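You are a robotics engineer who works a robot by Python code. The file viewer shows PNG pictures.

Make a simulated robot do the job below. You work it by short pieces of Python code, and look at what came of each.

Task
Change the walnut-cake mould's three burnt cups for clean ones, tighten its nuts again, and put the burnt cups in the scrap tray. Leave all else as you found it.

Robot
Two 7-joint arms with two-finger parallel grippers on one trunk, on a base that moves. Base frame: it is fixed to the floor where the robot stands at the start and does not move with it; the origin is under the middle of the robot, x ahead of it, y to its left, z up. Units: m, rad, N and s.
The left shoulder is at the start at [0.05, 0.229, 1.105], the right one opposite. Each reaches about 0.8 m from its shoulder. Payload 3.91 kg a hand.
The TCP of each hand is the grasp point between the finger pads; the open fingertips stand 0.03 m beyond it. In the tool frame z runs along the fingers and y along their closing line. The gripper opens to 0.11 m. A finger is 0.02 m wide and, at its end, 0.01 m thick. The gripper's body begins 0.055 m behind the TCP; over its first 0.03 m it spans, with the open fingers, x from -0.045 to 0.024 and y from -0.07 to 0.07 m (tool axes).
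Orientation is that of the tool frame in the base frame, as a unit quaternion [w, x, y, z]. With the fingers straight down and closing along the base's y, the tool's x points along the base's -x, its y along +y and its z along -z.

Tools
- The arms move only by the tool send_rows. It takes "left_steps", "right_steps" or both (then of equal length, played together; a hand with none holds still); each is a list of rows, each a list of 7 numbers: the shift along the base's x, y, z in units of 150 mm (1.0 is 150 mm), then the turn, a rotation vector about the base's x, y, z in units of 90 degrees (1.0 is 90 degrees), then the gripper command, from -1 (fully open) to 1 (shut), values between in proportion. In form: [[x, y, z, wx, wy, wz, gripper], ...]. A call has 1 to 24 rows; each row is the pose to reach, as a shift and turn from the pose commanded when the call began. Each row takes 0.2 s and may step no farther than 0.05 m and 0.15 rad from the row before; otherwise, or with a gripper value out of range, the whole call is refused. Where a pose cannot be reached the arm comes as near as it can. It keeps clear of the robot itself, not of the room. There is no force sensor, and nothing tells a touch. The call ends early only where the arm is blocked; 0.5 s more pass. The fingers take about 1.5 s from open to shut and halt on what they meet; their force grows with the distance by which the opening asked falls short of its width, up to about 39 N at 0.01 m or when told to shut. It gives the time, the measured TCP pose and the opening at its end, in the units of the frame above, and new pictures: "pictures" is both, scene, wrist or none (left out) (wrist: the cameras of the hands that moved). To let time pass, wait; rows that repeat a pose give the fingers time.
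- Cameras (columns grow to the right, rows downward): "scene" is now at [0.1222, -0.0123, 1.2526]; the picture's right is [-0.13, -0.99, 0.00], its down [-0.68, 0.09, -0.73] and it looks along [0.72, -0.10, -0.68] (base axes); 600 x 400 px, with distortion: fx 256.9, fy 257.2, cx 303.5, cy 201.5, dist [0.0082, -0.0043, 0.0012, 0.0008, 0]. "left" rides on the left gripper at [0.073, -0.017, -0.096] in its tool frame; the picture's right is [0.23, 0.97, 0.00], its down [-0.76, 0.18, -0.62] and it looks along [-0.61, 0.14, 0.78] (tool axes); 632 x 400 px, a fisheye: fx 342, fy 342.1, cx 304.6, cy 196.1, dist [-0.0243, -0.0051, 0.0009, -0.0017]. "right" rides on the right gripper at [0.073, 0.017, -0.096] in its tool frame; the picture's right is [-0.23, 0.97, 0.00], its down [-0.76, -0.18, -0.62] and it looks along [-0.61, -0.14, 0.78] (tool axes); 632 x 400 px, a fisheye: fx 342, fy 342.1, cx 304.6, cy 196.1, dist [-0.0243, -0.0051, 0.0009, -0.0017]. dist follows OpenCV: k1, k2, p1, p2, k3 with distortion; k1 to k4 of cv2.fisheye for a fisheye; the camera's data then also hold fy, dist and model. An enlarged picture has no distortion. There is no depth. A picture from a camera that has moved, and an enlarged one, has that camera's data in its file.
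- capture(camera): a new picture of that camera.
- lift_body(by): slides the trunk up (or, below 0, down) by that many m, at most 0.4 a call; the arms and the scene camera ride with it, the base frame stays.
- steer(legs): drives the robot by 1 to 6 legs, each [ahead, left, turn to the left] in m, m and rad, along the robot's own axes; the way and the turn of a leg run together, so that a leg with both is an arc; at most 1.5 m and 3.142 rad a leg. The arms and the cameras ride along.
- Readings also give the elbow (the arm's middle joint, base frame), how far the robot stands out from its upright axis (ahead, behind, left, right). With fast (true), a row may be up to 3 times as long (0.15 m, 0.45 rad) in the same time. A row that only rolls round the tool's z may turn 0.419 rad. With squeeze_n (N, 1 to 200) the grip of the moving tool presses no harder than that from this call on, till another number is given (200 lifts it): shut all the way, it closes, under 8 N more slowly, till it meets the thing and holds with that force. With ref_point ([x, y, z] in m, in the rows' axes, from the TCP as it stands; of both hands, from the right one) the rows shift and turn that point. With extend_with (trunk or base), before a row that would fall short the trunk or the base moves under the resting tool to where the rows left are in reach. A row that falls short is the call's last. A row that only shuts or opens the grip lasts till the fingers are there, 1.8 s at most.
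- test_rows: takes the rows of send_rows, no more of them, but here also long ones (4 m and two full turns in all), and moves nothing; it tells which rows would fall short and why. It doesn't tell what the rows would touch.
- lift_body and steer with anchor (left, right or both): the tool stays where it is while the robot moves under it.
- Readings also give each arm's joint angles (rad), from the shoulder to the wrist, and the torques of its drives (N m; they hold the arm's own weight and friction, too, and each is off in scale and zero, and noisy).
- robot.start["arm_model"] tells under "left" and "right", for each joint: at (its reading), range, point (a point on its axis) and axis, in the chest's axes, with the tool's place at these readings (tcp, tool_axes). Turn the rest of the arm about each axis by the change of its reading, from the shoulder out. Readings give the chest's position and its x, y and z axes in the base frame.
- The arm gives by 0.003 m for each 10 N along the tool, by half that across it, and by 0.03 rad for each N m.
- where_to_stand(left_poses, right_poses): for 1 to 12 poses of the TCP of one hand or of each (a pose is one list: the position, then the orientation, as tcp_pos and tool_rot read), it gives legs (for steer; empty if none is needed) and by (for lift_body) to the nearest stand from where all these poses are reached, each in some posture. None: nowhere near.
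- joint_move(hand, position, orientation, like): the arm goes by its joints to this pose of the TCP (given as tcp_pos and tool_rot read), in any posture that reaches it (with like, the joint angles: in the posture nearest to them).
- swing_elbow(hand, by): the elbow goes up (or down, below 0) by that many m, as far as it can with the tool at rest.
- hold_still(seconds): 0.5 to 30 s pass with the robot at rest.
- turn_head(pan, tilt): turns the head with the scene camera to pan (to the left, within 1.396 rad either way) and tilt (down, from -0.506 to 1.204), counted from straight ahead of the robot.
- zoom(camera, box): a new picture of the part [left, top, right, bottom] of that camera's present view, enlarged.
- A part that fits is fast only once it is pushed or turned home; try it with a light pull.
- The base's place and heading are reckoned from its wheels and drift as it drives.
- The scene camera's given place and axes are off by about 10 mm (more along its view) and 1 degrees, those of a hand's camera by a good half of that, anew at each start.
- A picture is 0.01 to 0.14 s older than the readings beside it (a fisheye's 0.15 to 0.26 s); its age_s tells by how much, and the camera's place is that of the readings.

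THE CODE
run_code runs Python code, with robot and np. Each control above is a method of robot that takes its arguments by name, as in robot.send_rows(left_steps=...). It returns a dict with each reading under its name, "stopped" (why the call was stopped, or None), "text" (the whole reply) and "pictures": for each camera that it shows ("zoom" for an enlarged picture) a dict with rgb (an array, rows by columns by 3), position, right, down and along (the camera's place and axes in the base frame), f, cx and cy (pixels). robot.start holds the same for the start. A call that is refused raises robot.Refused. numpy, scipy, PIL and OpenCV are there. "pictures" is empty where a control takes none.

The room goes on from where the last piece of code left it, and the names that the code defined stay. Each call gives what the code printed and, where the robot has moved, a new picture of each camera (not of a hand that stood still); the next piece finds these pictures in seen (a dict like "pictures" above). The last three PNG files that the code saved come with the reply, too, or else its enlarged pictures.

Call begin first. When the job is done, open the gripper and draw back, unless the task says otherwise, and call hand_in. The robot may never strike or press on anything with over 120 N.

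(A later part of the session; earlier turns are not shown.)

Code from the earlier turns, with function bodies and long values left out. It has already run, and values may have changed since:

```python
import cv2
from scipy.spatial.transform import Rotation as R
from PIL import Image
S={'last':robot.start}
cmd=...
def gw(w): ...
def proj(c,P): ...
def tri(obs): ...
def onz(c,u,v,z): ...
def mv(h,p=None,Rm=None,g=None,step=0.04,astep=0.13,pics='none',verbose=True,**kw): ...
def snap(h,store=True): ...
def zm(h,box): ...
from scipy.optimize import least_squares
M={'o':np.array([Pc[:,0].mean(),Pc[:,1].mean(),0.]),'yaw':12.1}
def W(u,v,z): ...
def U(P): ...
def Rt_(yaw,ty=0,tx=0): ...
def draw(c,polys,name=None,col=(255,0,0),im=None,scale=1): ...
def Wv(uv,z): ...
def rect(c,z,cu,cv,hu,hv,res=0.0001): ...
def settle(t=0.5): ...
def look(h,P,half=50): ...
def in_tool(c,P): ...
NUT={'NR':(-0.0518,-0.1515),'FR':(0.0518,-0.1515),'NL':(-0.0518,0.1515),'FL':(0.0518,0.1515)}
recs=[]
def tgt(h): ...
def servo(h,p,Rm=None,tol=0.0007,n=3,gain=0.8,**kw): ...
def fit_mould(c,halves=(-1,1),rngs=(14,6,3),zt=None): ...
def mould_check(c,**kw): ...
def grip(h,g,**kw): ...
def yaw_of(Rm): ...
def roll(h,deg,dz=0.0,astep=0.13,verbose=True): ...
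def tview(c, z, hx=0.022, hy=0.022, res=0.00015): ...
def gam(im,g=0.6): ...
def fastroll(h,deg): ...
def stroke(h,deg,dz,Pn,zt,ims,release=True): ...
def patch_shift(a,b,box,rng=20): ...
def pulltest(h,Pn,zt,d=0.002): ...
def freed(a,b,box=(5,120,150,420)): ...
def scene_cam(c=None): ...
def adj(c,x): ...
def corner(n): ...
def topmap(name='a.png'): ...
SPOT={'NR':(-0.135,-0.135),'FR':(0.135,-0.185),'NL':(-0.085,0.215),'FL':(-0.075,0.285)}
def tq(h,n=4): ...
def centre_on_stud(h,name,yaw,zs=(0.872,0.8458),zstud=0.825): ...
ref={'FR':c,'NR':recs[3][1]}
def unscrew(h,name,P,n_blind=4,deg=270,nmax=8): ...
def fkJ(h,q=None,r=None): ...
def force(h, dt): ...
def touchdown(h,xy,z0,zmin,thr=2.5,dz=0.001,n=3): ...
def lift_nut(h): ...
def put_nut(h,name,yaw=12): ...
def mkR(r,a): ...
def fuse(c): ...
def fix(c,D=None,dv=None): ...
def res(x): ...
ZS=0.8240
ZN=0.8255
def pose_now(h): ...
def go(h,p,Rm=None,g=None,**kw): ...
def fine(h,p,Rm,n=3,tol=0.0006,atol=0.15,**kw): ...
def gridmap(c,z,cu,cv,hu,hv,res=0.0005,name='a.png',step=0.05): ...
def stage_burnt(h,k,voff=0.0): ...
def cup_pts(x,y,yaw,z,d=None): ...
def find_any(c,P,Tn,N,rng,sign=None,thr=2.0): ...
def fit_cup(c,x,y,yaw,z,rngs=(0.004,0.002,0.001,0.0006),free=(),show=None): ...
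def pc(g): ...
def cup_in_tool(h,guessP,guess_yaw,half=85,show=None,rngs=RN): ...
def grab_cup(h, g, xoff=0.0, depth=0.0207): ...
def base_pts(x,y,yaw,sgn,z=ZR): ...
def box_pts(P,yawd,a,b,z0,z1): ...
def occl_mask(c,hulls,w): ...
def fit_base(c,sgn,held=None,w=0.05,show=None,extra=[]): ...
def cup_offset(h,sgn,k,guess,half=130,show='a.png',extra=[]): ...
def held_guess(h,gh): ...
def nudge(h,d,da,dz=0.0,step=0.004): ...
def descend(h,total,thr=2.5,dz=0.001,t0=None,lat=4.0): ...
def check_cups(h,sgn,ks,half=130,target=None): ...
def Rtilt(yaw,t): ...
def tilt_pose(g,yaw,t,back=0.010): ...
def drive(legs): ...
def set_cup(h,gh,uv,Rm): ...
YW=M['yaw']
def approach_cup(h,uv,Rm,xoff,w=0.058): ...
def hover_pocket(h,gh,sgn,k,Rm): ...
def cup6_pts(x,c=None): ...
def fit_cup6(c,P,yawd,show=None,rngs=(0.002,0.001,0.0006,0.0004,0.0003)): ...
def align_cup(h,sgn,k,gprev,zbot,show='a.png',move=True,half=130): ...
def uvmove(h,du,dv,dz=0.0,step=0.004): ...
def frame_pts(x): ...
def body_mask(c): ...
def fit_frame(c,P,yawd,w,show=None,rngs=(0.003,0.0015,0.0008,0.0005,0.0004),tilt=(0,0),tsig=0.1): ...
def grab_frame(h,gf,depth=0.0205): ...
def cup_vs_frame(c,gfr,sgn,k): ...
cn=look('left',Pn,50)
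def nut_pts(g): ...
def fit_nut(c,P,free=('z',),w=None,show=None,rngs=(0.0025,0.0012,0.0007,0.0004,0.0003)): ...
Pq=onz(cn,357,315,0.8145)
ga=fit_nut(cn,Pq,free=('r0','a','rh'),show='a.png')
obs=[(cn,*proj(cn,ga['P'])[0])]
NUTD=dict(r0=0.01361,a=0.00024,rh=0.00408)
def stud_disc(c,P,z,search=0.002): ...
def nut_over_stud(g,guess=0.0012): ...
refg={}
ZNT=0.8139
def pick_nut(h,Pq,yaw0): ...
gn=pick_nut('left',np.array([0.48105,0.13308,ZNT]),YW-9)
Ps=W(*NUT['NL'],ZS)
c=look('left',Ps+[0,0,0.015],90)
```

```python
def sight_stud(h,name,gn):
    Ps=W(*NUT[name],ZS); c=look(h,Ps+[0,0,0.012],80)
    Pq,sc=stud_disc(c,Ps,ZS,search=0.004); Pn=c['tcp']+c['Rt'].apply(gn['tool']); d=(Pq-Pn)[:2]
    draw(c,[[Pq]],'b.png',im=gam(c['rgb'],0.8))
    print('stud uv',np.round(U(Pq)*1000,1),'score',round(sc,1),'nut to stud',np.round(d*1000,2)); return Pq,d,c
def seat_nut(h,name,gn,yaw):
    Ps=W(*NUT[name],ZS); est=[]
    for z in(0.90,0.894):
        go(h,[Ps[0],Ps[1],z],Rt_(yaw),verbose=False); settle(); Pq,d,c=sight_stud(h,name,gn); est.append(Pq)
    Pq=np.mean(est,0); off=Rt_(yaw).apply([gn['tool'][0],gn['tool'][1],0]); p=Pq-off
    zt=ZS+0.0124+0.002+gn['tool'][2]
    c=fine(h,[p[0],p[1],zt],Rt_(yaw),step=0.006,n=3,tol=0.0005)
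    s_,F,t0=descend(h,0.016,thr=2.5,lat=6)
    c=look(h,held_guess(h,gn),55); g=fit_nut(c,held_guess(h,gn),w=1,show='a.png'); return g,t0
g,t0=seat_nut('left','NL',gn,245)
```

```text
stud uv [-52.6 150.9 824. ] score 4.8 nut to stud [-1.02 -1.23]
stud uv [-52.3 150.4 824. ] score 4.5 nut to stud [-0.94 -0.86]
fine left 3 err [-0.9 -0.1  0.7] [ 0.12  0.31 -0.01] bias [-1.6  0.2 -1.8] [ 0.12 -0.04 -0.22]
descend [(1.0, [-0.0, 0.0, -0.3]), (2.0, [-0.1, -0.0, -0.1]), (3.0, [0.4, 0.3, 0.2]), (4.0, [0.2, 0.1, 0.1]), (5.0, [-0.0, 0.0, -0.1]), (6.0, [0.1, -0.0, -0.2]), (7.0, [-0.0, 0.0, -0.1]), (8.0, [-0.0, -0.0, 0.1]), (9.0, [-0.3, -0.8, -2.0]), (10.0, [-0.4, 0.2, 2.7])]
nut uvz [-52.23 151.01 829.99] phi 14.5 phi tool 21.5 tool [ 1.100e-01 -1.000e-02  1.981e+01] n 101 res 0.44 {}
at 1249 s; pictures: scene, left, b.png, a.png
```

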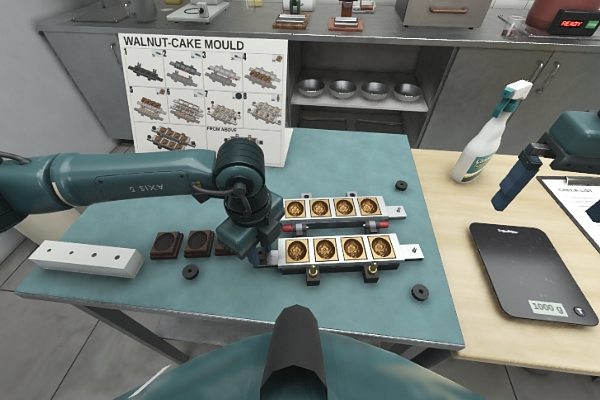

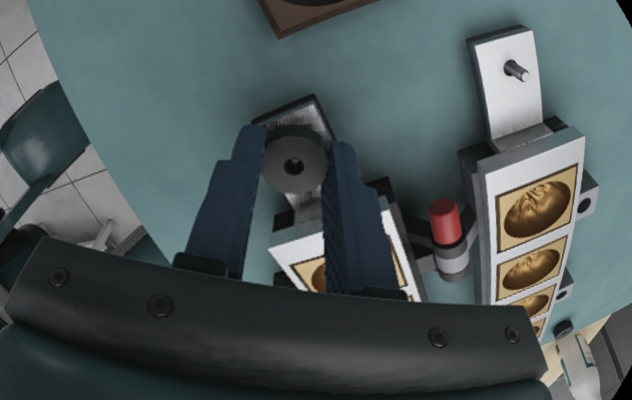

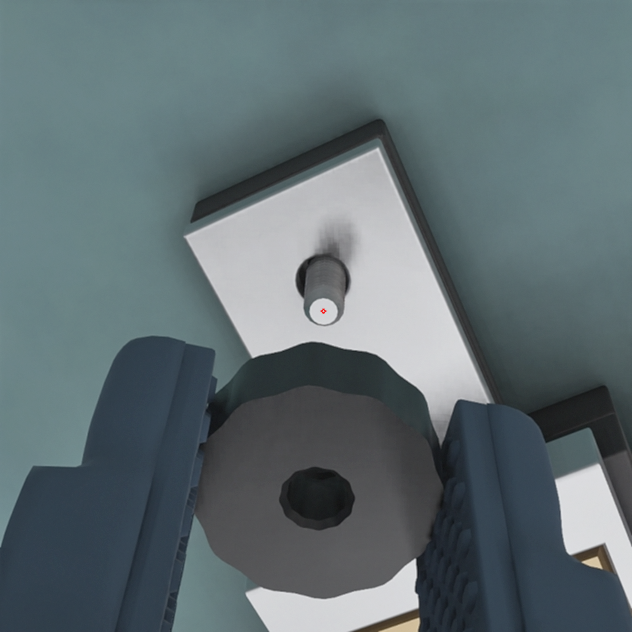

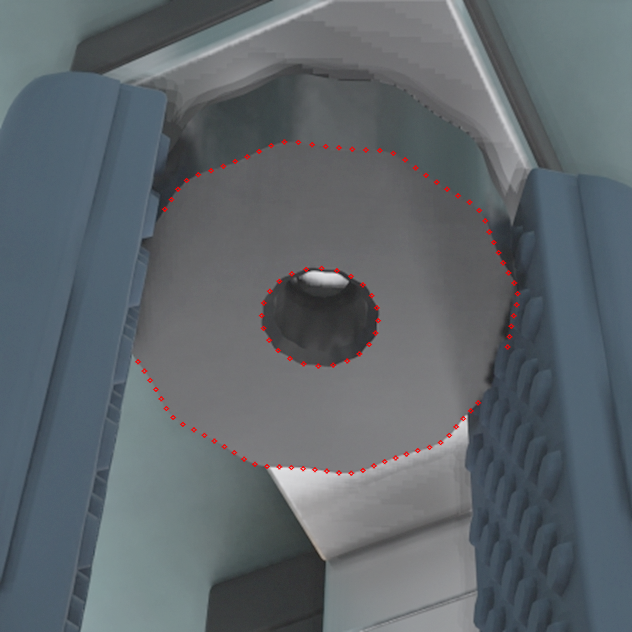

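```python
def nut_now(h,show=None,w=1):
    c0=pose_now(h); Pg=c0['tcp']+c0['Rt'].apply([0,0,0.0198]); c=look(h,Pg,55); return fit_nut(c,Pg,w=w,show=show)
mv('left',cmd['left']['p']+[0,0,0.0005],verbose=False)
for i in range(3):
    roll('left',-90,dz=-0.00025); print('  F',np.round(force('left',tq('left',3)-t0),1)); g=nut_now('left')
Image.fromarray(gam(g['c']['rgb'])).save('a.png')
a,b=pulltest('left',g['P'],0)
print(patch_shift(a['rgb'],b['rgb'],(2,130,120,460),15))
```

```text
roll -90 yaw 154.8 err [-0.1 -0.   1.4] aerr [ 0.1 -0.1 -0.2] w 0.0253 tq [13.65, -1.73, 5.28, 0.77, 0.04, -0.23, 0.12] j7 0.86
  F [-0.  -0.1  1. ]
nut uvz [-51.78 150.74 829.26] phi 14.3 phi tool 21.7 tool [9.000e-02 1.000e-02 1.986e+01] n 91 res 0.38 {}
roll -90 yaw 64.8 err [-0.2  0.1  1.4] aerr [-0.1 -0.1  0.1] w 0.0253 tq [13.57, -2.0, 5.79, -0.07, 0.07, -0.34, 0.11] j7 -0.698
  F [-0.3  0.2  0.7]
nut uvz [-53.01 150.64 829.61] phi 14.5 phi tool 21.6 tool [9.000e-02 1.000e-02 1.986e+01] n 87 res 0.43 {}
roll -90 yaw -25.2 err [ 0.3 -0.2  0.7] aerr [-0.1  0.  -0.1] w 0.0253 tq [13.88, -2.33, 5.37, -0.17, 0.12, -0.25, 0.14] j7 -2.271
  F [-0.1  0.1  0.5]
nut uvz [-52.61 150.52 828.83] phi 14.5 phi tool 21.7 tool [ 0.16  0.   19.75] n 89 res 0.43 {}
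  pull: dz read 0.0 dtq [ 1.8 -0.1  1.7  0.1 -0.   0.2 -0. ]
(0, 0, 1.0)
at 1263 s; pictures: scene, left, a.png
```

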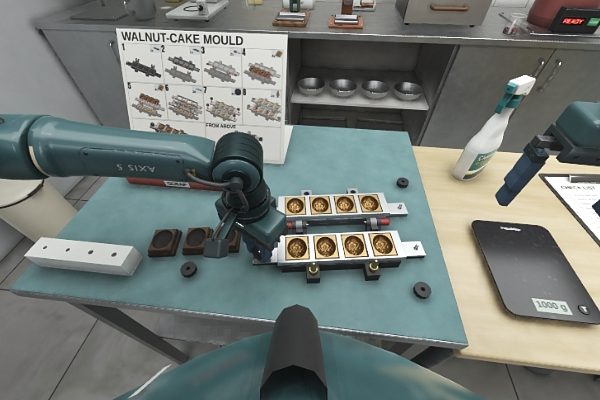

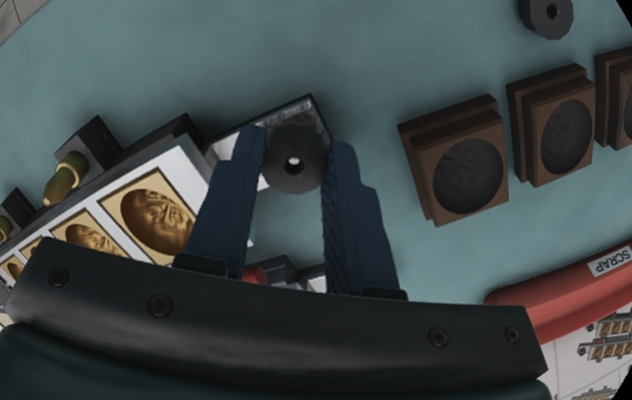

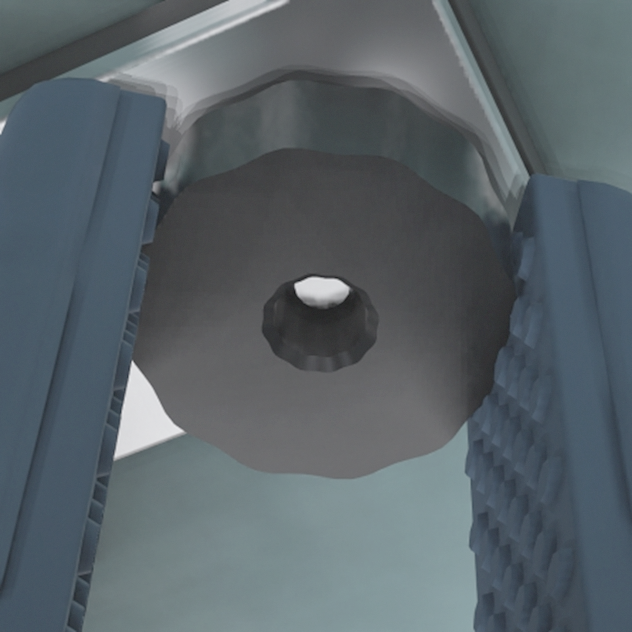

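```python
def recentre(h,g,depth=0.020,tol=0.0008):
    e=g['rel']+[0,0,depth]
    if np.abs(e).max()>tol:
        mv(h,cmd[h]['p']+0.7*e,verbose=False)
def down_stroke(h,deg,back):
    grip(h,gw(0.040)); fastroll(h,back); settle()
    g=nut_now(h); recentre(h,g)
    grip(h,1.0); roll(h,-deg,dz=-deg/360*0.001); settle()
    g=nut_now(h); dz=nut_over_stud(g,guess=0.003); return g,dz
done={'NL':270}
g,dz=down_stroke('left',270,276.7); done['NL']+=270
for i in range(2):
    g,dz=down_stroke('left',270,270); done['NL']+=270
Image.fromarray(gam(g['c']['rgb'])).save('a.png'); print(done)
```

```text
grip left w 0.0402 pos [0.5249, 0.0794, 0.8487] 
nut uvz [-52.59 151.07 829.33] phi 14.4 phi tool 14.8 tool [ 0.3   0.58 19.41] n 117 res 0.39 {}
grip left w 0.0258 pos [0.5238, 0.0794, 0.8482] 
roll -270 yaw -18.5 err [-0.7  0.2 -0.1] aerr [-0.2 -0.2 -0. ] w 0.0251 tq [12.84, -1.99, 4.58, -0.1, 0.22, -0.17, 0.1] j7 -2.15
nut uvz [-52.93 151.22 828.22] phi 21.6 phi tool 22.1 tool [ 0.11  0.03 19.24] n 89 res 0.4 {}
  nut top over stud top 4.35 mm, sideways 0.01, score 4.7
grip left w 0.0401 pos [0.5226, 0.0809, 0.8468] 
nut uvz [-53.48 150.93 828.26] phi 21.4 phi tool 21.8 tool [-0.17  0.71 18.79] n 117 res 0.39 {}
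grip left w 0.025 pos [0.5247, 0.0805, 0.847] 
roll -270 yaw -18.5 err [-1.6  0.2 -0.3] aerr [-0.1  0.2 -0.1] w 0.025 tq [15.36, -1.05, 6.7, -0.8, -0.48, -0.23, 0.14] j7 -2.157
nut uvz [-53.1  150.74 827.42] phi 21.5 phi tool 22.2 tool [-6.500e-01  1.000e-02  1.985e+01] n 88 res 0.44 {}
  nut top over stud top 3.48 mm, sideways 0.01, score 7.7
grip left w 0.04 pos [0.5228, 0.0811, 0.8487] 
nut uvz [-53.12 151.09 828.31] phi 21.2 phi tool 21.6 tool [ 0.27 -0.29 20.03] n 117 res 0.44 {}
grip left w 0.0252 pos [0.5233, 0.0798, 0.8482] 
roll -270 yaw -18.5 err [-1.   0.4  0.8] aerr [ 0.2  0.1 -0. ] w 0.0252 tq [13.64, -2.03, 5.7, -0.34, -0.05, -0.2, 0.09] j7 -2.154
nut uvz [-53.62 150.97 826.31] phi 21.5 phi tool 22.0 tool [ 0.26  0.05 20.11] n 88 res 0.5 {}
  nut top over stud top 2.80 mm, sideways 0.01, score 8.5
{'NL': 1080}
at 1306 s; pictures: scene, left, a.png
```

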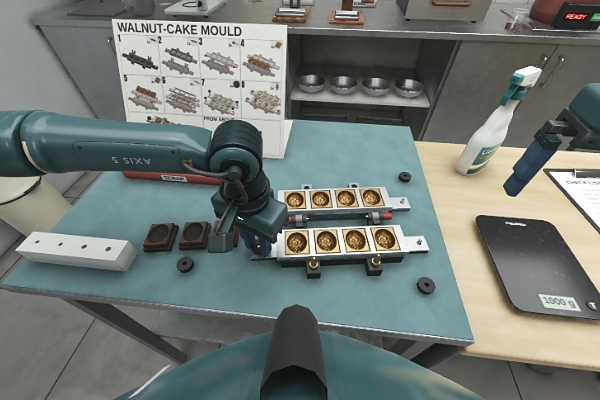

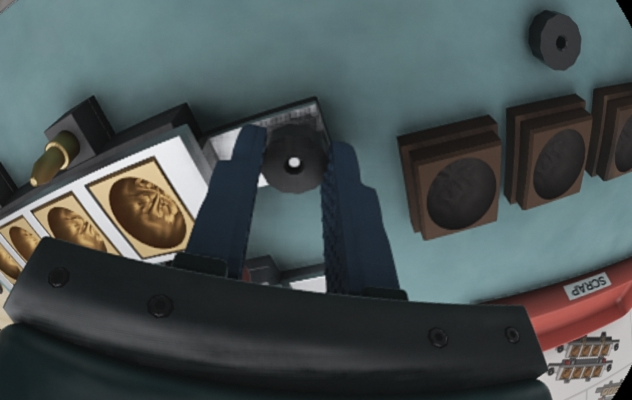

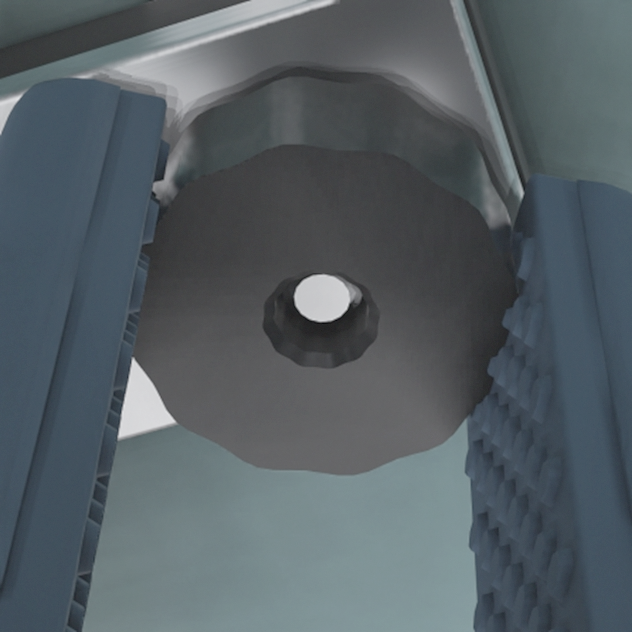

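```python
g,dz=down_stroke('left',270,270); done['NL']+=270
grip('left',gw(0.040)); fastroll('left',240); settle(); g=nut_now('left'); recentre('left',g); grip('left',1.0)
def tight_steps(h,sgn,n,step,stop_tq=0.35,t7=None):
    log=[]; 
    for i in range(n):
        roll(h,-step,dz=-step/360*0.001,verbose=False); t=tq(h,4)
        c0=pose_now(h); Pg=c0['tcp']+c0['Rt'].apply([0,0,0.0198])
        import io,contextlib
        with contextlib.redirect_stdout(io.StringIO()):
            g=fit_nut(look(h,Pg,55),Pg,w=1); dz=nut_over_stud(g,0.002); f=fit_mould(fix(snap(h,False)),rngs=(4,2))
        t7=t[6] if t7 is None else t7
        print('yaw %.1f  tq7 %.2f  aerr %.2f  phi %.1f phit %.1f  dz %.2f  w %.4f'%(yaw_of(cmd[h]['R']),t[6],np.degrees((c0['Rt']*cmd[h]['R'].inv()).as_rotvec()[2]),g['phid'],g['phit'],dz*1000,S['last'][h+'_width']),'mould',None if f is None else (np.round((np.array(f[:2])-M['o'][:2])*1000,1).tolist(),round(f[2]-YW,2),f[3]))
        if abs(t[6]-t7)>stop_tq: break
    return t7,g
t7,g=tight_steps('left',-1,9,10,stop_tq=0.15)
```

```text
grip left w 0.0399 pos [0.5239, 0.0798, 0.8473] 
nut uvz [-53.09 150.79 826.24] phi 21.4 phi tool 21.8 tool [ 0.3   0.42 19.89] n 116 res 0.43 {}
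grip left w 0.0253 pos [0.5236, 0.0792, 0.8463] 
roll -270 yaw -18.5 err [-1.2 -0.  -0.2] aerr [ 0.2 -0.2 -0. ] w 0.0253 tq [13.64, -1.84, 5.68, -0.44, 0.09, -0.29, 0.08] j7 -2.152
nut uvz [-53.34 150.88 825.93] phi 21.6 phi tool 22.1 tool [ 0.36  0.04 19.76] n 88 res 0.45 {}
  nut top over stud top 2.05 mm, sideways 0.03, score 8.6
grip left w 0.0399 pos [0.5237, 0.0794, 0.8455] 
nut uvz [-52.73 150.78 825.78] phi 21.6 phi tool 21.9 tool [-2.600e-01  1.000e-02  2.023e+01] n 112 res 0.4 {}
grip left w 0.0268 pos [0.5238, 0.0798, 0.8459] 
yaw -148.5  tq7 0.18  aerr 0.10  phi 11.3 phit 21.7  dz 2.05  w 0.0268 mould ([-0.7, 0.3], np.float64(0.27), 104)
yaw -158.5  tq7 0.17  aerr 0.09  phi 1.4 phit 21.8  dz 2.06  w 0.0268 mould ([-0.3, -0.5], np.float64(0.28), 102)
yaw -168.5  tq7 0.18  aerr -0.10  phi 21.3 phit 21.9  dz 2.00  w 0.0268 mould ([-0.9, -1.1], np.float64(0.24), 88)
yaw -178.5  tq7 0.14  aerr -0.03  phi 11.3 phit 21.8  dz 1.94  w 0.0268 mould ([-0.8, -0.7], np.float64(0.23), 62)
yaw 171.5  tq7 0.15  aerr 0.11  phi 1.6 phit 22.0  dz 1.94  w 0.0268 mould ([-0.9, -0.8], np.float64(0.37), 49)
yaw 161.5  tq7 0.12  aerr 0.08  phi 21.6 phit 22.0  dz 1.94  w 0.0268 mould ([-0.7, -1.1], np.float64(0.44), 46)
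yaw 151.5  tq7 0.16  aerr 0.17  phi 11.4 phit 21.7  dz 1.91  w 0.0268 mould ([0.1, -0.2], np.float64(0.58), 39)
yaw 141.5  tq7 0.13  aerr 0.24  phi 1.9 phit 22.1  dz 1.86  w 0.0268 mould ([-0.4, -0.9], np.float64(0.3), 30)
yaw 131.5  tq7 0.10  aerr 0.12  phi 21.8 phit 22.1  dz 1.86  w 0.0268 mould ([0.3, -1.5], np.float64(0.12), 18)
at 1343 s; pictures: scene, left, 2500_zoom.png, 2509_zoom.png, 2518_zoom.png
```

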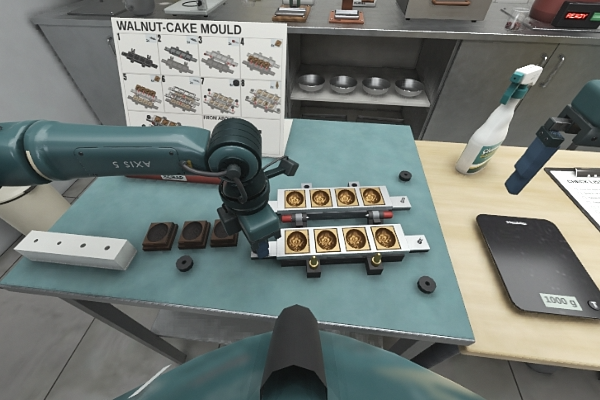

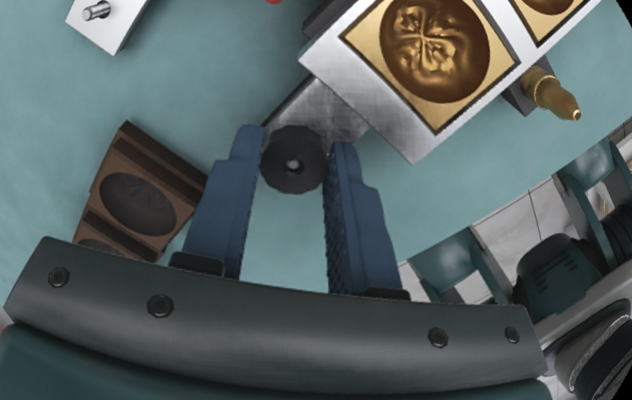

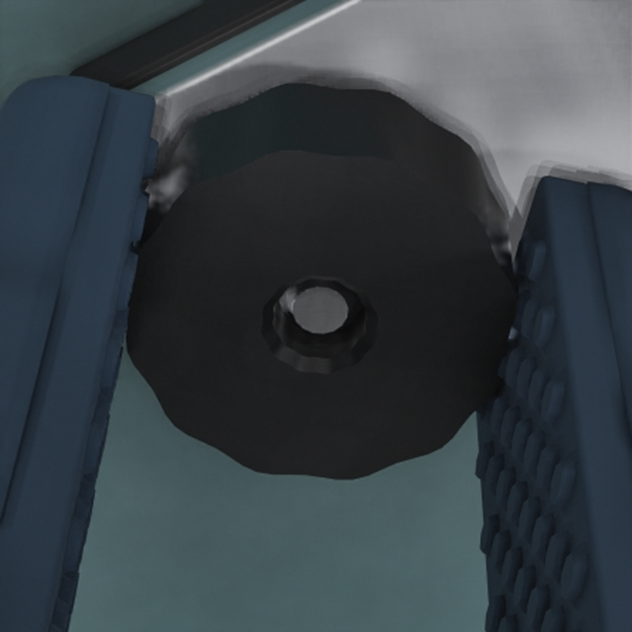

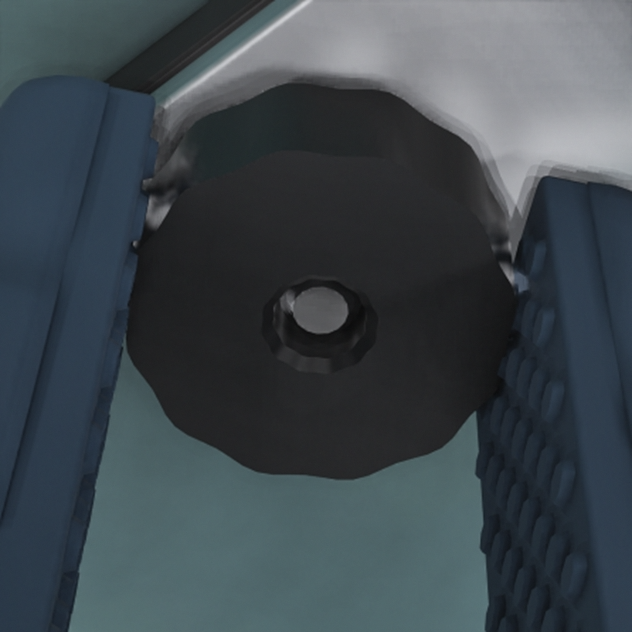

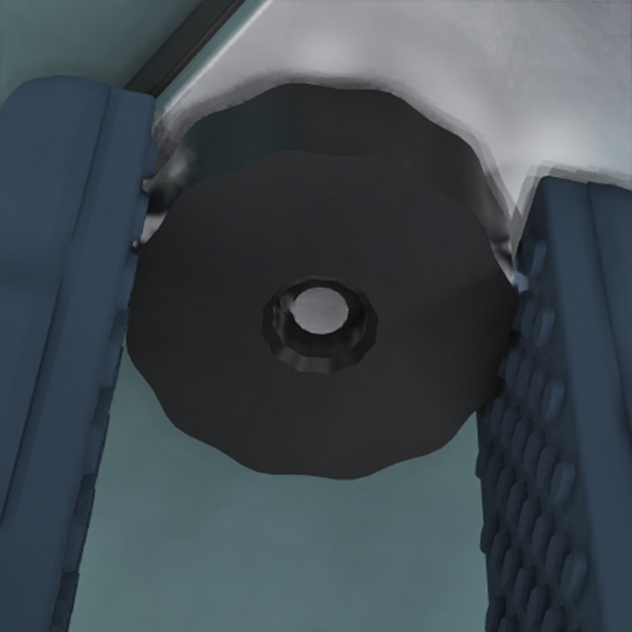

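```python
s0=zm('scene',[330,190,450,270])
t7,g=tight_steps('left',-1,6,3,stop_tq=0.25,t7=0.13)
s1=zm('scene',[330,190,450,270])
print(patch_shift(s0['rgb'],s1['rgb'],(200,330,380,520),30))
```

```text
yaw 128.5  tq7 0.16  aerr 0.17  phi 18.7 phit 22.0  dz 1.86  w 0.0267 mould ([-0.1, -0.8], np.float64(0.3), 16)
yaw 125.5  tq7 0.12  aerr 0.39  phi 16.0 phit 22.1  dz 1.86  w 0.0267 mould ([-0.7, -1.0], np.float64(0.36), 14)
yaw 122.5  tq7 0.11  aerr 0.08  phi 13.0 phit 22.4  dz 1.86  w 0.0267 mould ([0.3, -1.2], np.float64(0.25), 12)
yaw 119.5  tq7 0.09  aerr -0.02  phi 9.9 phit 22.4  dz 1.86  w 0.0267 mould ([-0.5, -1.4], np.float64(0.34), 11)
yaw 116.5  tq7 0.09  aerr 0.17  phi 6.9 phit 22.3  dz 1.86  w 0.0267 mould ([-0.5, -1.4], np.float64(0.29), 11)
yaw 113.5  tq7 0.12  aerr 0.16  phi 3.9 phit 22.2  dz 1.88  w 0.0267 mould ([0.2, -1.5], np.float64(0.34), 10)
(0, 0, 1.0)
at 1354 s; pictures: scene, left, 2565_zoom.png, 2574_zoom.png, 2576_zoom.png
```

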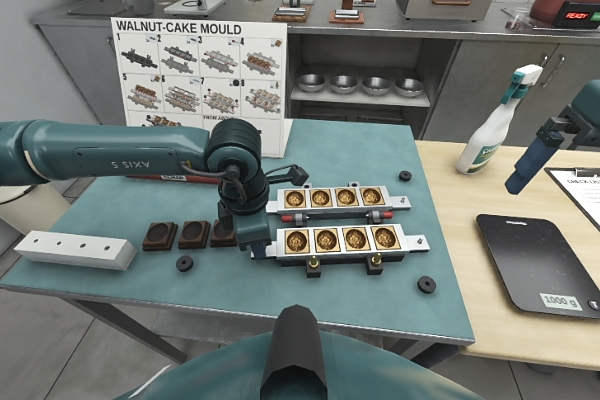

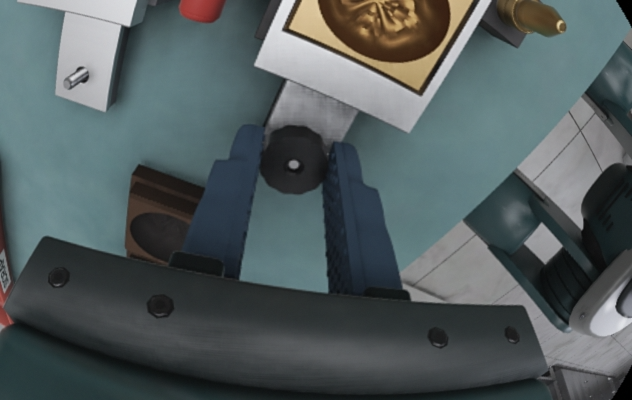

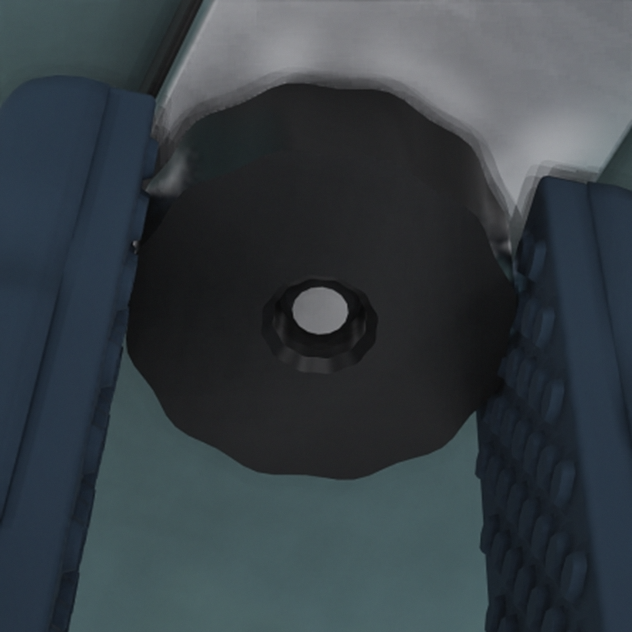

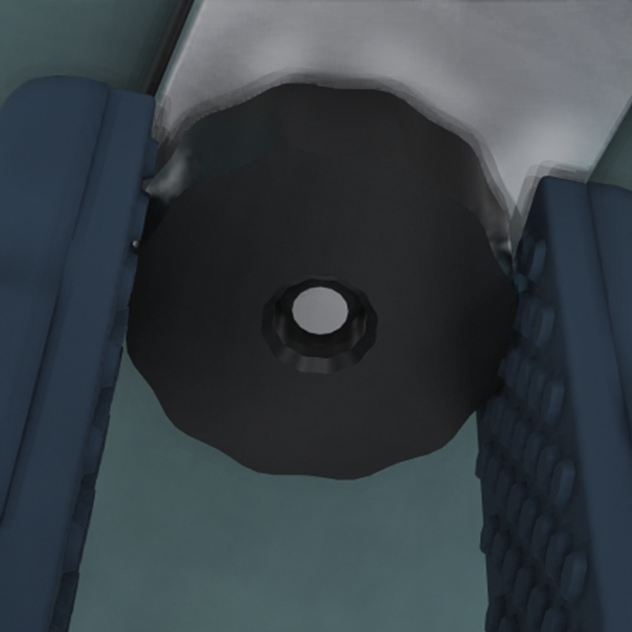

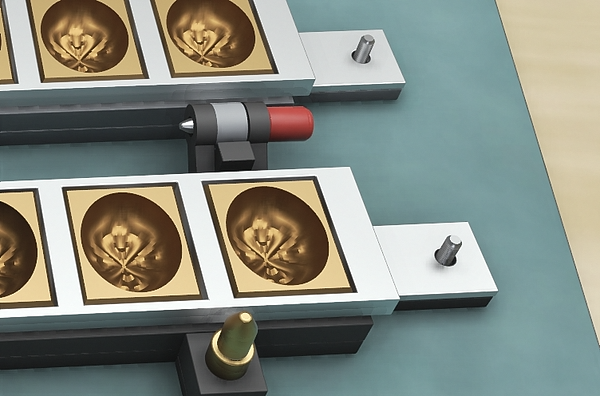

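```python
t7,g=tight_steps('left',-1,12,4,stop_tq=0.28,t7=0.15)
s1=zm('scene',[330,190,450,270])
print(patch_shift(s0['rgb'],s1['rgb'],(200,330,380,520),30))
Image.fromarray(gam(g['c']['rgb'])).save('a.png')
```

```text
yaw 109.5  tq7 0.10  aerr 0.20  phi 0.2 phit 22.5  dz 1.88  w 0.0267 mould ([0.1, -1.0], np.float64(0.39), 10)
yaw 105.5  tq7 0.10  aerr 0.13  phi 26.7 phit 23.0  dz 1.88  w 0.0267 mould ([0.2, -0.5], np.float64(0.51), 14)
yaw 101.5  tq7 0.08  aerr 0.09  phi 22.5 phit 22.9  dz 1.88  w 0.0267 mould ([0.2, -1.0], np.float64(0.54), 15)
yaw 97.5  tq7 0.12  aerr -0.06  phi 21.9 phit 26.4  dz 1.81  w 0.0259 mould ([0.1, -0.9], np.float64(0.45), 14)
yaw 93.5  tq7 0.13  aerr 0.14  phi 21.7 phit 0.1  dz 1.87  w 0.0258 mould ([-0.1, 0.0], np.float64(0.41), 15)
yaw 89.5  tq7 0.21  aerr 0.02  phi 22.0 phit 4.4  dz 1.81  w 0.0251 mould ([0.1, -0.8], np.float64(0.49), 16)
yaw 85.5  tq7 0.08  aerr -0.06  phi 19.1 phit 5.6  dz 1.81  w 0.0250 mould ([0.0, -1.0], np.float64(0.45), 17)
yaw 81.5  tq7 0.09  aerr 0.10  phi 15.6 phit 6.0  dz 1.80  w 0.0250 mould ([0.7, -1.2], np.float64(0.41), 19)
yaw 77.5  tq7 0.07  aerr 0.21  phi 12.1 phit 6.3  dz 1.80  w 0.0250 mould ([-0.1, -1.3], np.float64(0.46), 22)
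yaw 73.5  tq7 0.07  aerr 0.28  phi 8.1 phit 6.2  dz 1.78  w 0.0250 mould ([-0.1, -1.6], np.float64(0.4), 23)
yaw 69.5  tq7 0.07  aerr -0.01  phi 4.2 phit 6.7  dz 1.76  w 0.0248 mould ([-0.3, -0.8], np.float64(0.43), 26)
yaw 65.5  tq7 0.10  aerr 0.10  phi 0.4 phit 6.8  dz 1.80  w 0.0252 mould ([0.9, -0.7], np.float64(0.45), 26)
(1, 0, 0.99)
at 1375 s; pictures: scene, left, a.png
```

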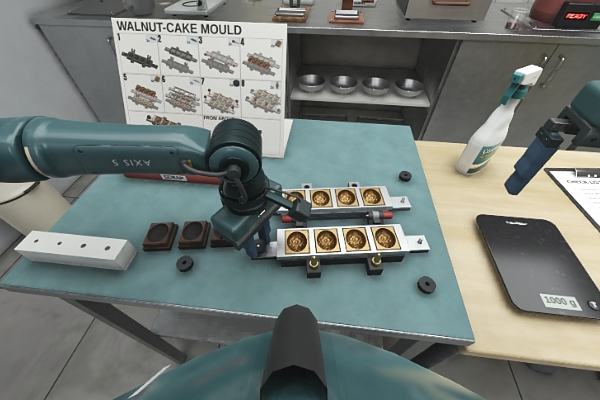

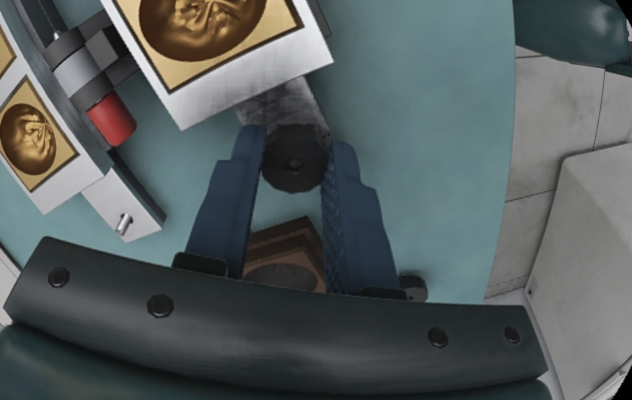

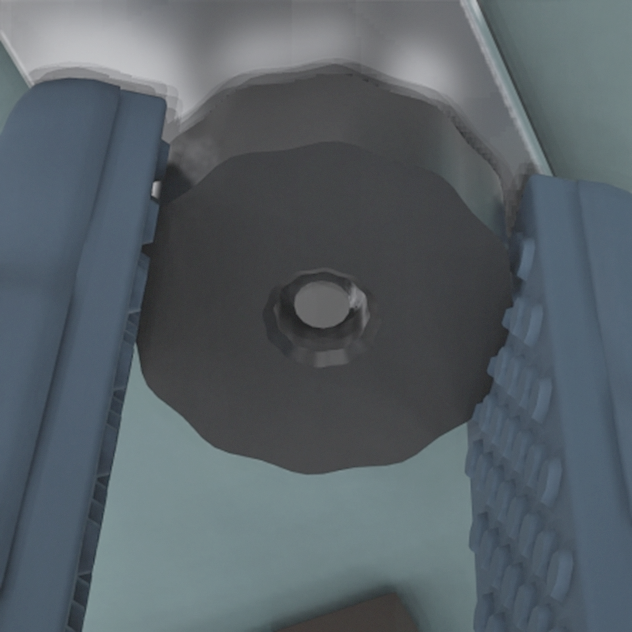

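```python
print(tq('left',6))
grip('left',gw(0.040)); settle(); print(tq('left',6))
g=nut_now('left'); nut_over_stud(g)
fastroll('left',60); settle(); print(tq('left',6)); g=nut_now('left'); nut_over_stud(g)
fastroll('left',90); settle(); g=nut_now('left'); nut_over_stud(g)
fastroll('left',-30); settle(); print(tq('left',6)); g=nut_now('left'); nut_over_stud(g)
Image.fromarray(gam(zm('scene',[230,225,290,275])['rgb'],0.7)).save('b.png'); Image.fromarray(gam(g['c']['rgb'])).save('a.png')
```

```text
[13.38 -3.17  6.22  0.15  0.06 -0.94  0.15]
grip left w 0.04 pos [0.524, 0.0793, 0.846] 
[13.47 -1.96  5.67 -0.06  0.03 -0.28  0.16]
nut uvz [-53.81 150.53 826.23] phi 0.5 phi tool 6.9 tool [-0.48  0.61 20.16] n 114 res 0.44 {}
  nut top over stud top 1.81 mm, sideways 0.02, score 3.2
[13.51 -1.94  5.68 -0.15  0.02 -0.29  0.16]
nut uvz [-52.53 150.24 825.85] phi 0.7 phi tool 7.2 tool [ 0.06  0.48 20.25] n 112 res 0.49 {}
  nut top over stud top 1.78 mm, sideways 0.01, score 5.9
nut uvz [-52.94 150.92 825.81] phi 0.5 phi tool 6.8 tool [ 0.29 -0.29 19.92] n 114 res 0.56 {}
  nut top over stud top 1.79 mm, sideways 0.01, score 7.0
[ 1.346e+01 -1.830e+00  5.630e+00  1.400e-01  1.000e-02 -2.500e-01
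  1.700e-01]
nut uvz [-52.06 151.93 824.96] phi 0.5 phi tool 6.7 tool [ 0.07 -0.11 20.03] n 113 res 0.53 {}
  nut top over stud top 1.82 mm, sideways 0.02, score 1.8
at 1388 s; pictures: scene, left, b.png, a.png
```

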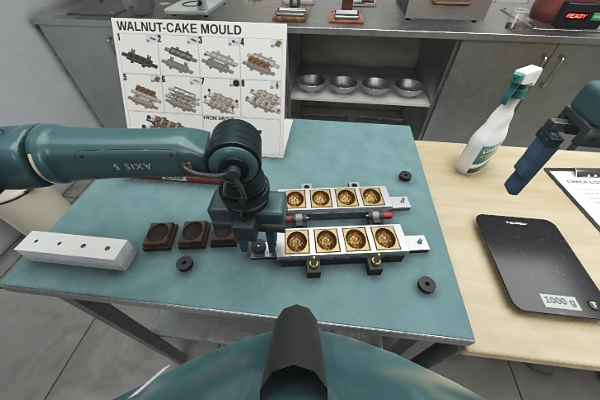

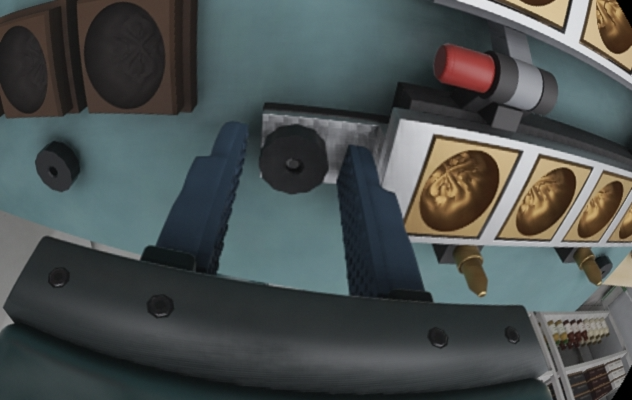

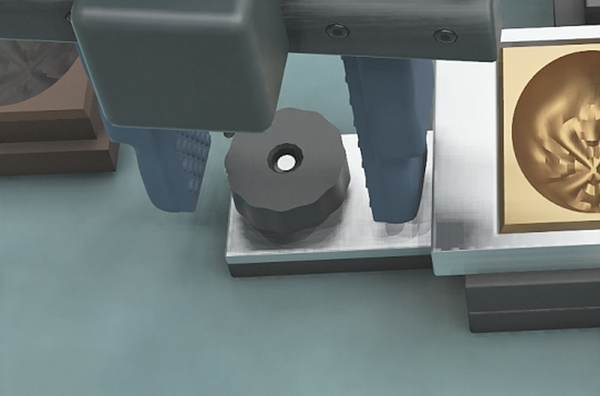

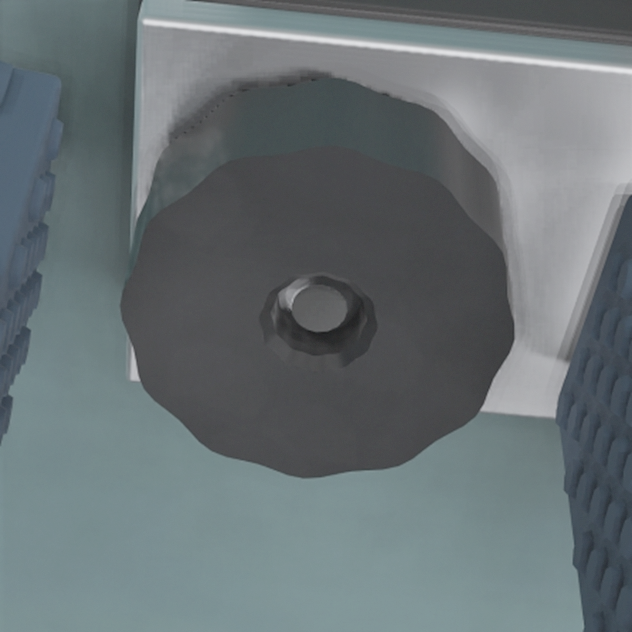

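```python
import io,contextlib
def quiet(f,*a,**k):
    with contextlib.redirect_stdout(io.StringIO()): return f(*a,**k)
def tight2(h,n,step,base7,stop_tq=0.25):
    sg=1 if h=='right' else -1; prev=quiet(nut_now,h)['phid']; tot=0; stall=0
    for i in range(n):
        roll(h,-step,verbose=False); t1=S['last'][h+'_joint torques'][6]; t=tq(h,3)
        g=quiet(nut_now,h); dz=quiet(nut_over_stud,g,0.002); d=(prev-g['phid']+8)%30-8; prev=g['phid']; tot+=d
        print('yaw %.1f  torque %.2f %.2f  nut turned %.1f (sum %.1f) phi %.1f phit %.1f  dz %.2f  w %.4f'%(yaw_of(cmd[h]['R']),sg*(t1-base7),sg*(t[6]-base7),d,tot,g['phid'],g['phit'],dz*1000,S['last'][h+'_width']))
        stall=stall+1 if d<0.25*step else 0
        if sg*(t[6]-base7)>stop_tq or stall*step>=24: print('firm'); break
    return g
fastroll('left',60); settle(); g=nut_now('left'); recentre('left',g); grip('left',1.0)
s0=zm('scene',[330,190,450,270])
g=tight2('left',14,6,0.16)
s1=zm('scene',[330,190,450,270]); print(patch_shift(s0['rgb'],s1['rgb'],(200,330,380,520),30))
Image.fromarray(gam(g['c']['rgb'])).save('a.png')
```

```text
nut uvz [-52.68 150.89 826.02] phi 0.5 phi tool 6.9 tool [ 0.74 -0.26 20.32] n 115 res 0.49 {}
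grip left w 0.025 pos [0.5232, 0.0796, 0.8458] 
yaw -120.5  torque 0.22 0.10  nut turned 5.5 (sum 5.5) phi 24.8 phit 7.1  dz 1.77  w 0.0250
yaw -126.5  torque 0.25 0.12  nut turned 6.2 (sum 11.7) phi 18.5 phit 6.8  dz 1.78  w 0.0250
yaw -132.5  torque 0.30 0.12  nut turned 5.5 (sum 17.2) phi 13.0 phit 7.2  dz 1.73  w 0.0250
yaw -138.5  torque 0.28 0.12  nut turned 6.2 (sum 23.4) phi 6.8 phit 7.0  dz 1.73  w 0.0250
yaw -144.5  torque 0.28 0.17  nut turned 5.9 (sum 29.3) phi 0.9 phit 7.3  dz 1.77  w 0.0250
yaw -150.5  torque 0.32 0.17  nut turned 5.9 (sum 35.2) phi 25.0 phit 7.4  dz 1.72  w 0.0250
yaw -156.5  torque 0.32 0.17  nut turned 5.8 (sum 41.1) phi 19.2 phit 7.4  dz 1.72  w 0.0250
yaw -162.5  torque 0.34 0.18  nut turned 5.7 (sum 46.7) phi 13.5 phit 7.9  dz 1.73  w 0.0252
yaw -168.5  torque 0.38 0.19  nut turned 6.0 (sum 52.7) phi 7.5 phit 7.7  dz 1.74  w 0.0252
yaw -174.5  torque 0.36 0.17  nut turned 5.7 (sum 58.4) phi 1.8 phit 8.2  dz 1.68  w 0.0252
yaw 179.5  torque 0.41 0.16  nut turned 6.1 (sum 64.5) phi 25.8 phit 7.9  dz 1.75  w 0.0252
yaw 173.5  torque 0.43 0.22  nut turned 6.2 (sum 70.7) phi 19.6 phit 7.9  dz 1.68  w 0.0252
yaw 167.5  torque 0.46 0.28  nut turned 5.4 (sum 76.1) phi 14.2 phit 8.5  dz 1.67  w 0.0249
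firm
(-3, 2, 0.99)
at 1409 s; pictures: scene, left, a.png
```

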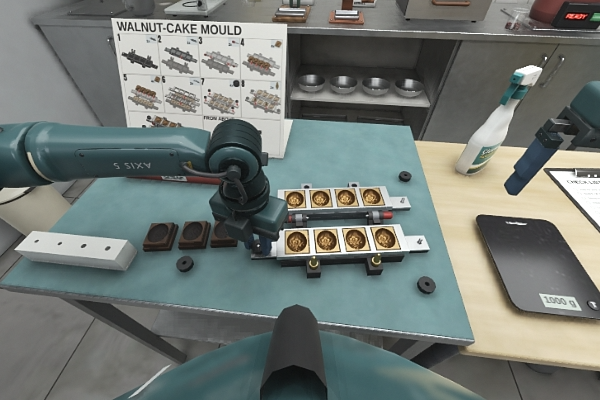

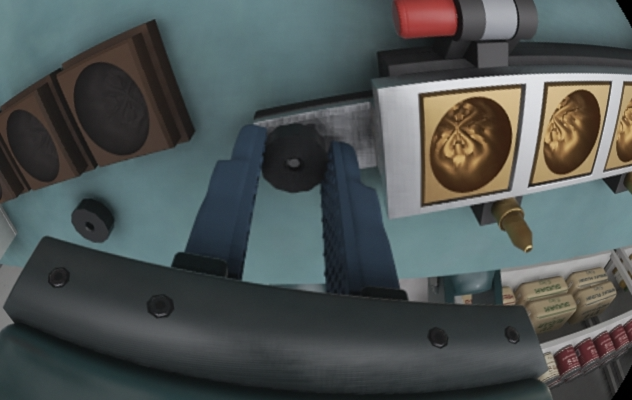

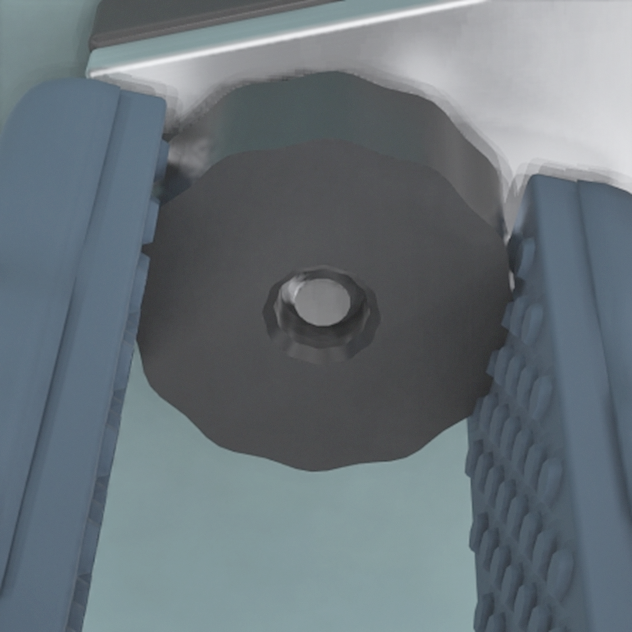

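```python
def leave_nut(h):
    grip(h,gw(0.040)); settle(); g=nut_now(h); dz=nut_over_stud(g); mv(h,cmd[h]['p']+[0,0,0.06],step=0.012,verbose=False); return g,dz
final={}; final['NL']=leave_nut('left')
Pq=W(*SPOT['FL'],ZNT)
go('left',[Pq[0],Pq[1],0.91],Rt_(100))
gn=pick_nut('left',Pq,YW+90)
Ps=W(*NUT['FL'],ZS)
go('left',[Ps[0],Ps[1],0.905],Rt_(180))
go('left',[Ps[0],Ps[1],0.905],Rt_(255))
g,t0=seat_nut('left','FL',gn,255)
```

```text
grip left w 0.0403 pos [0.5249, 0.0807, 0.8454] 
nut uvz [-52.62 150.64 825.28] phi 14.1 phi tool 8.5 tool [-0.45  0.37 20.38] n 114 res 0.34 {}
  nut top over stud top 1.71 mm, sideways 0.00, score 3.2
left t 1414.7 pos [0.4723, 0.2067, 0.9107] err mm [-0.4  0.3  2.5] aerr deg [-0. -0.  0.] w 0.0403 j7 -0.337
nut uvz [-74.58 283.75 813.9 ] phi 6.4 phi tool 6.6 tool [ 2.83 -0.84 54.12] n 114 res 0.57 {}
nut uvz [-75.5  282.51 814.45] phi 6.3 phi tool 15.0 tool [ 0.19 -0.19 36.47] n 119 res 0.4 {}
nut uvz [-74.39 282.66 813.49] phi 6.3 phi tool 15.0 tool [ 0.6   1.18 21.29] n 120 res 0.43 {}
nut uvz [-75.14 282.53 814.5 ] phi 6.3 phi tool 15.0 tool [ 0.54  0.09 20.11] n 120 res 0.44 {}
grip left w 0.0258 pos [0.4758, 0.2035, 0.8338] 
nut uvz [-75.71 282.66 878.06] phi 6.5 phi tool 15.2 tool [-0.47  0.04 20.23] n 95 res 0.41 {}
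left t 1427.3 pos [0.6237, 0.1008, 0.9046] err mm [-0.7 -1.2  1.4] aerr deg [-0.   0.2  0.2] w 0.0258 j7 0.995
left t 1430.0 pos [0.6248, 0.1025, 0.9053] err mm [0.4 0.5 2.1] aerr deg [-0.   0.1  0.1] w 0.0258 j7 2.293
stud uv [ 51.7 151.7 824. ] score 4.6 nut to stud [0.77 0.08]
stud uv [ 50.6 151.7 824. ] score 4.5 nut to stud [0.67 0.43]
fine left 3 err [ 0.7 -0.  -1.5] [0.08 0.1  0.33] bias [-1.1 -0.4 -2. ] [-0.05 -0.18  0.18]
descend [(1.0, [0.0, -0.0, 0.1]), (2.0, [0.4, -0.0, 0.5]), (3.0, [1.2, -0.2, 2.1]), (4.0, [0.5, -0.0, 0.6]), (5.0, [-0.1, -0.0, 0.2]), (6.0, [0.0, 0.0, 0.0]), (7.0, [0.3, 0.0, -0.1]), (8.0, [-0.3, 0.1, -1.3]), (9.0, [-0.2, 0.2, 0.2]), (10.0, [-0.1, 0.3, 2.9])]
nut uvz [ 50.58 151.64 829.73] phi 20.3 phi tool 16.9 tool [-4.900e-01  1.000e-02  2.025e+01] n 102 res 0.62 {}
at 1452 s; pictures: scene, left, b.png, a.png
```

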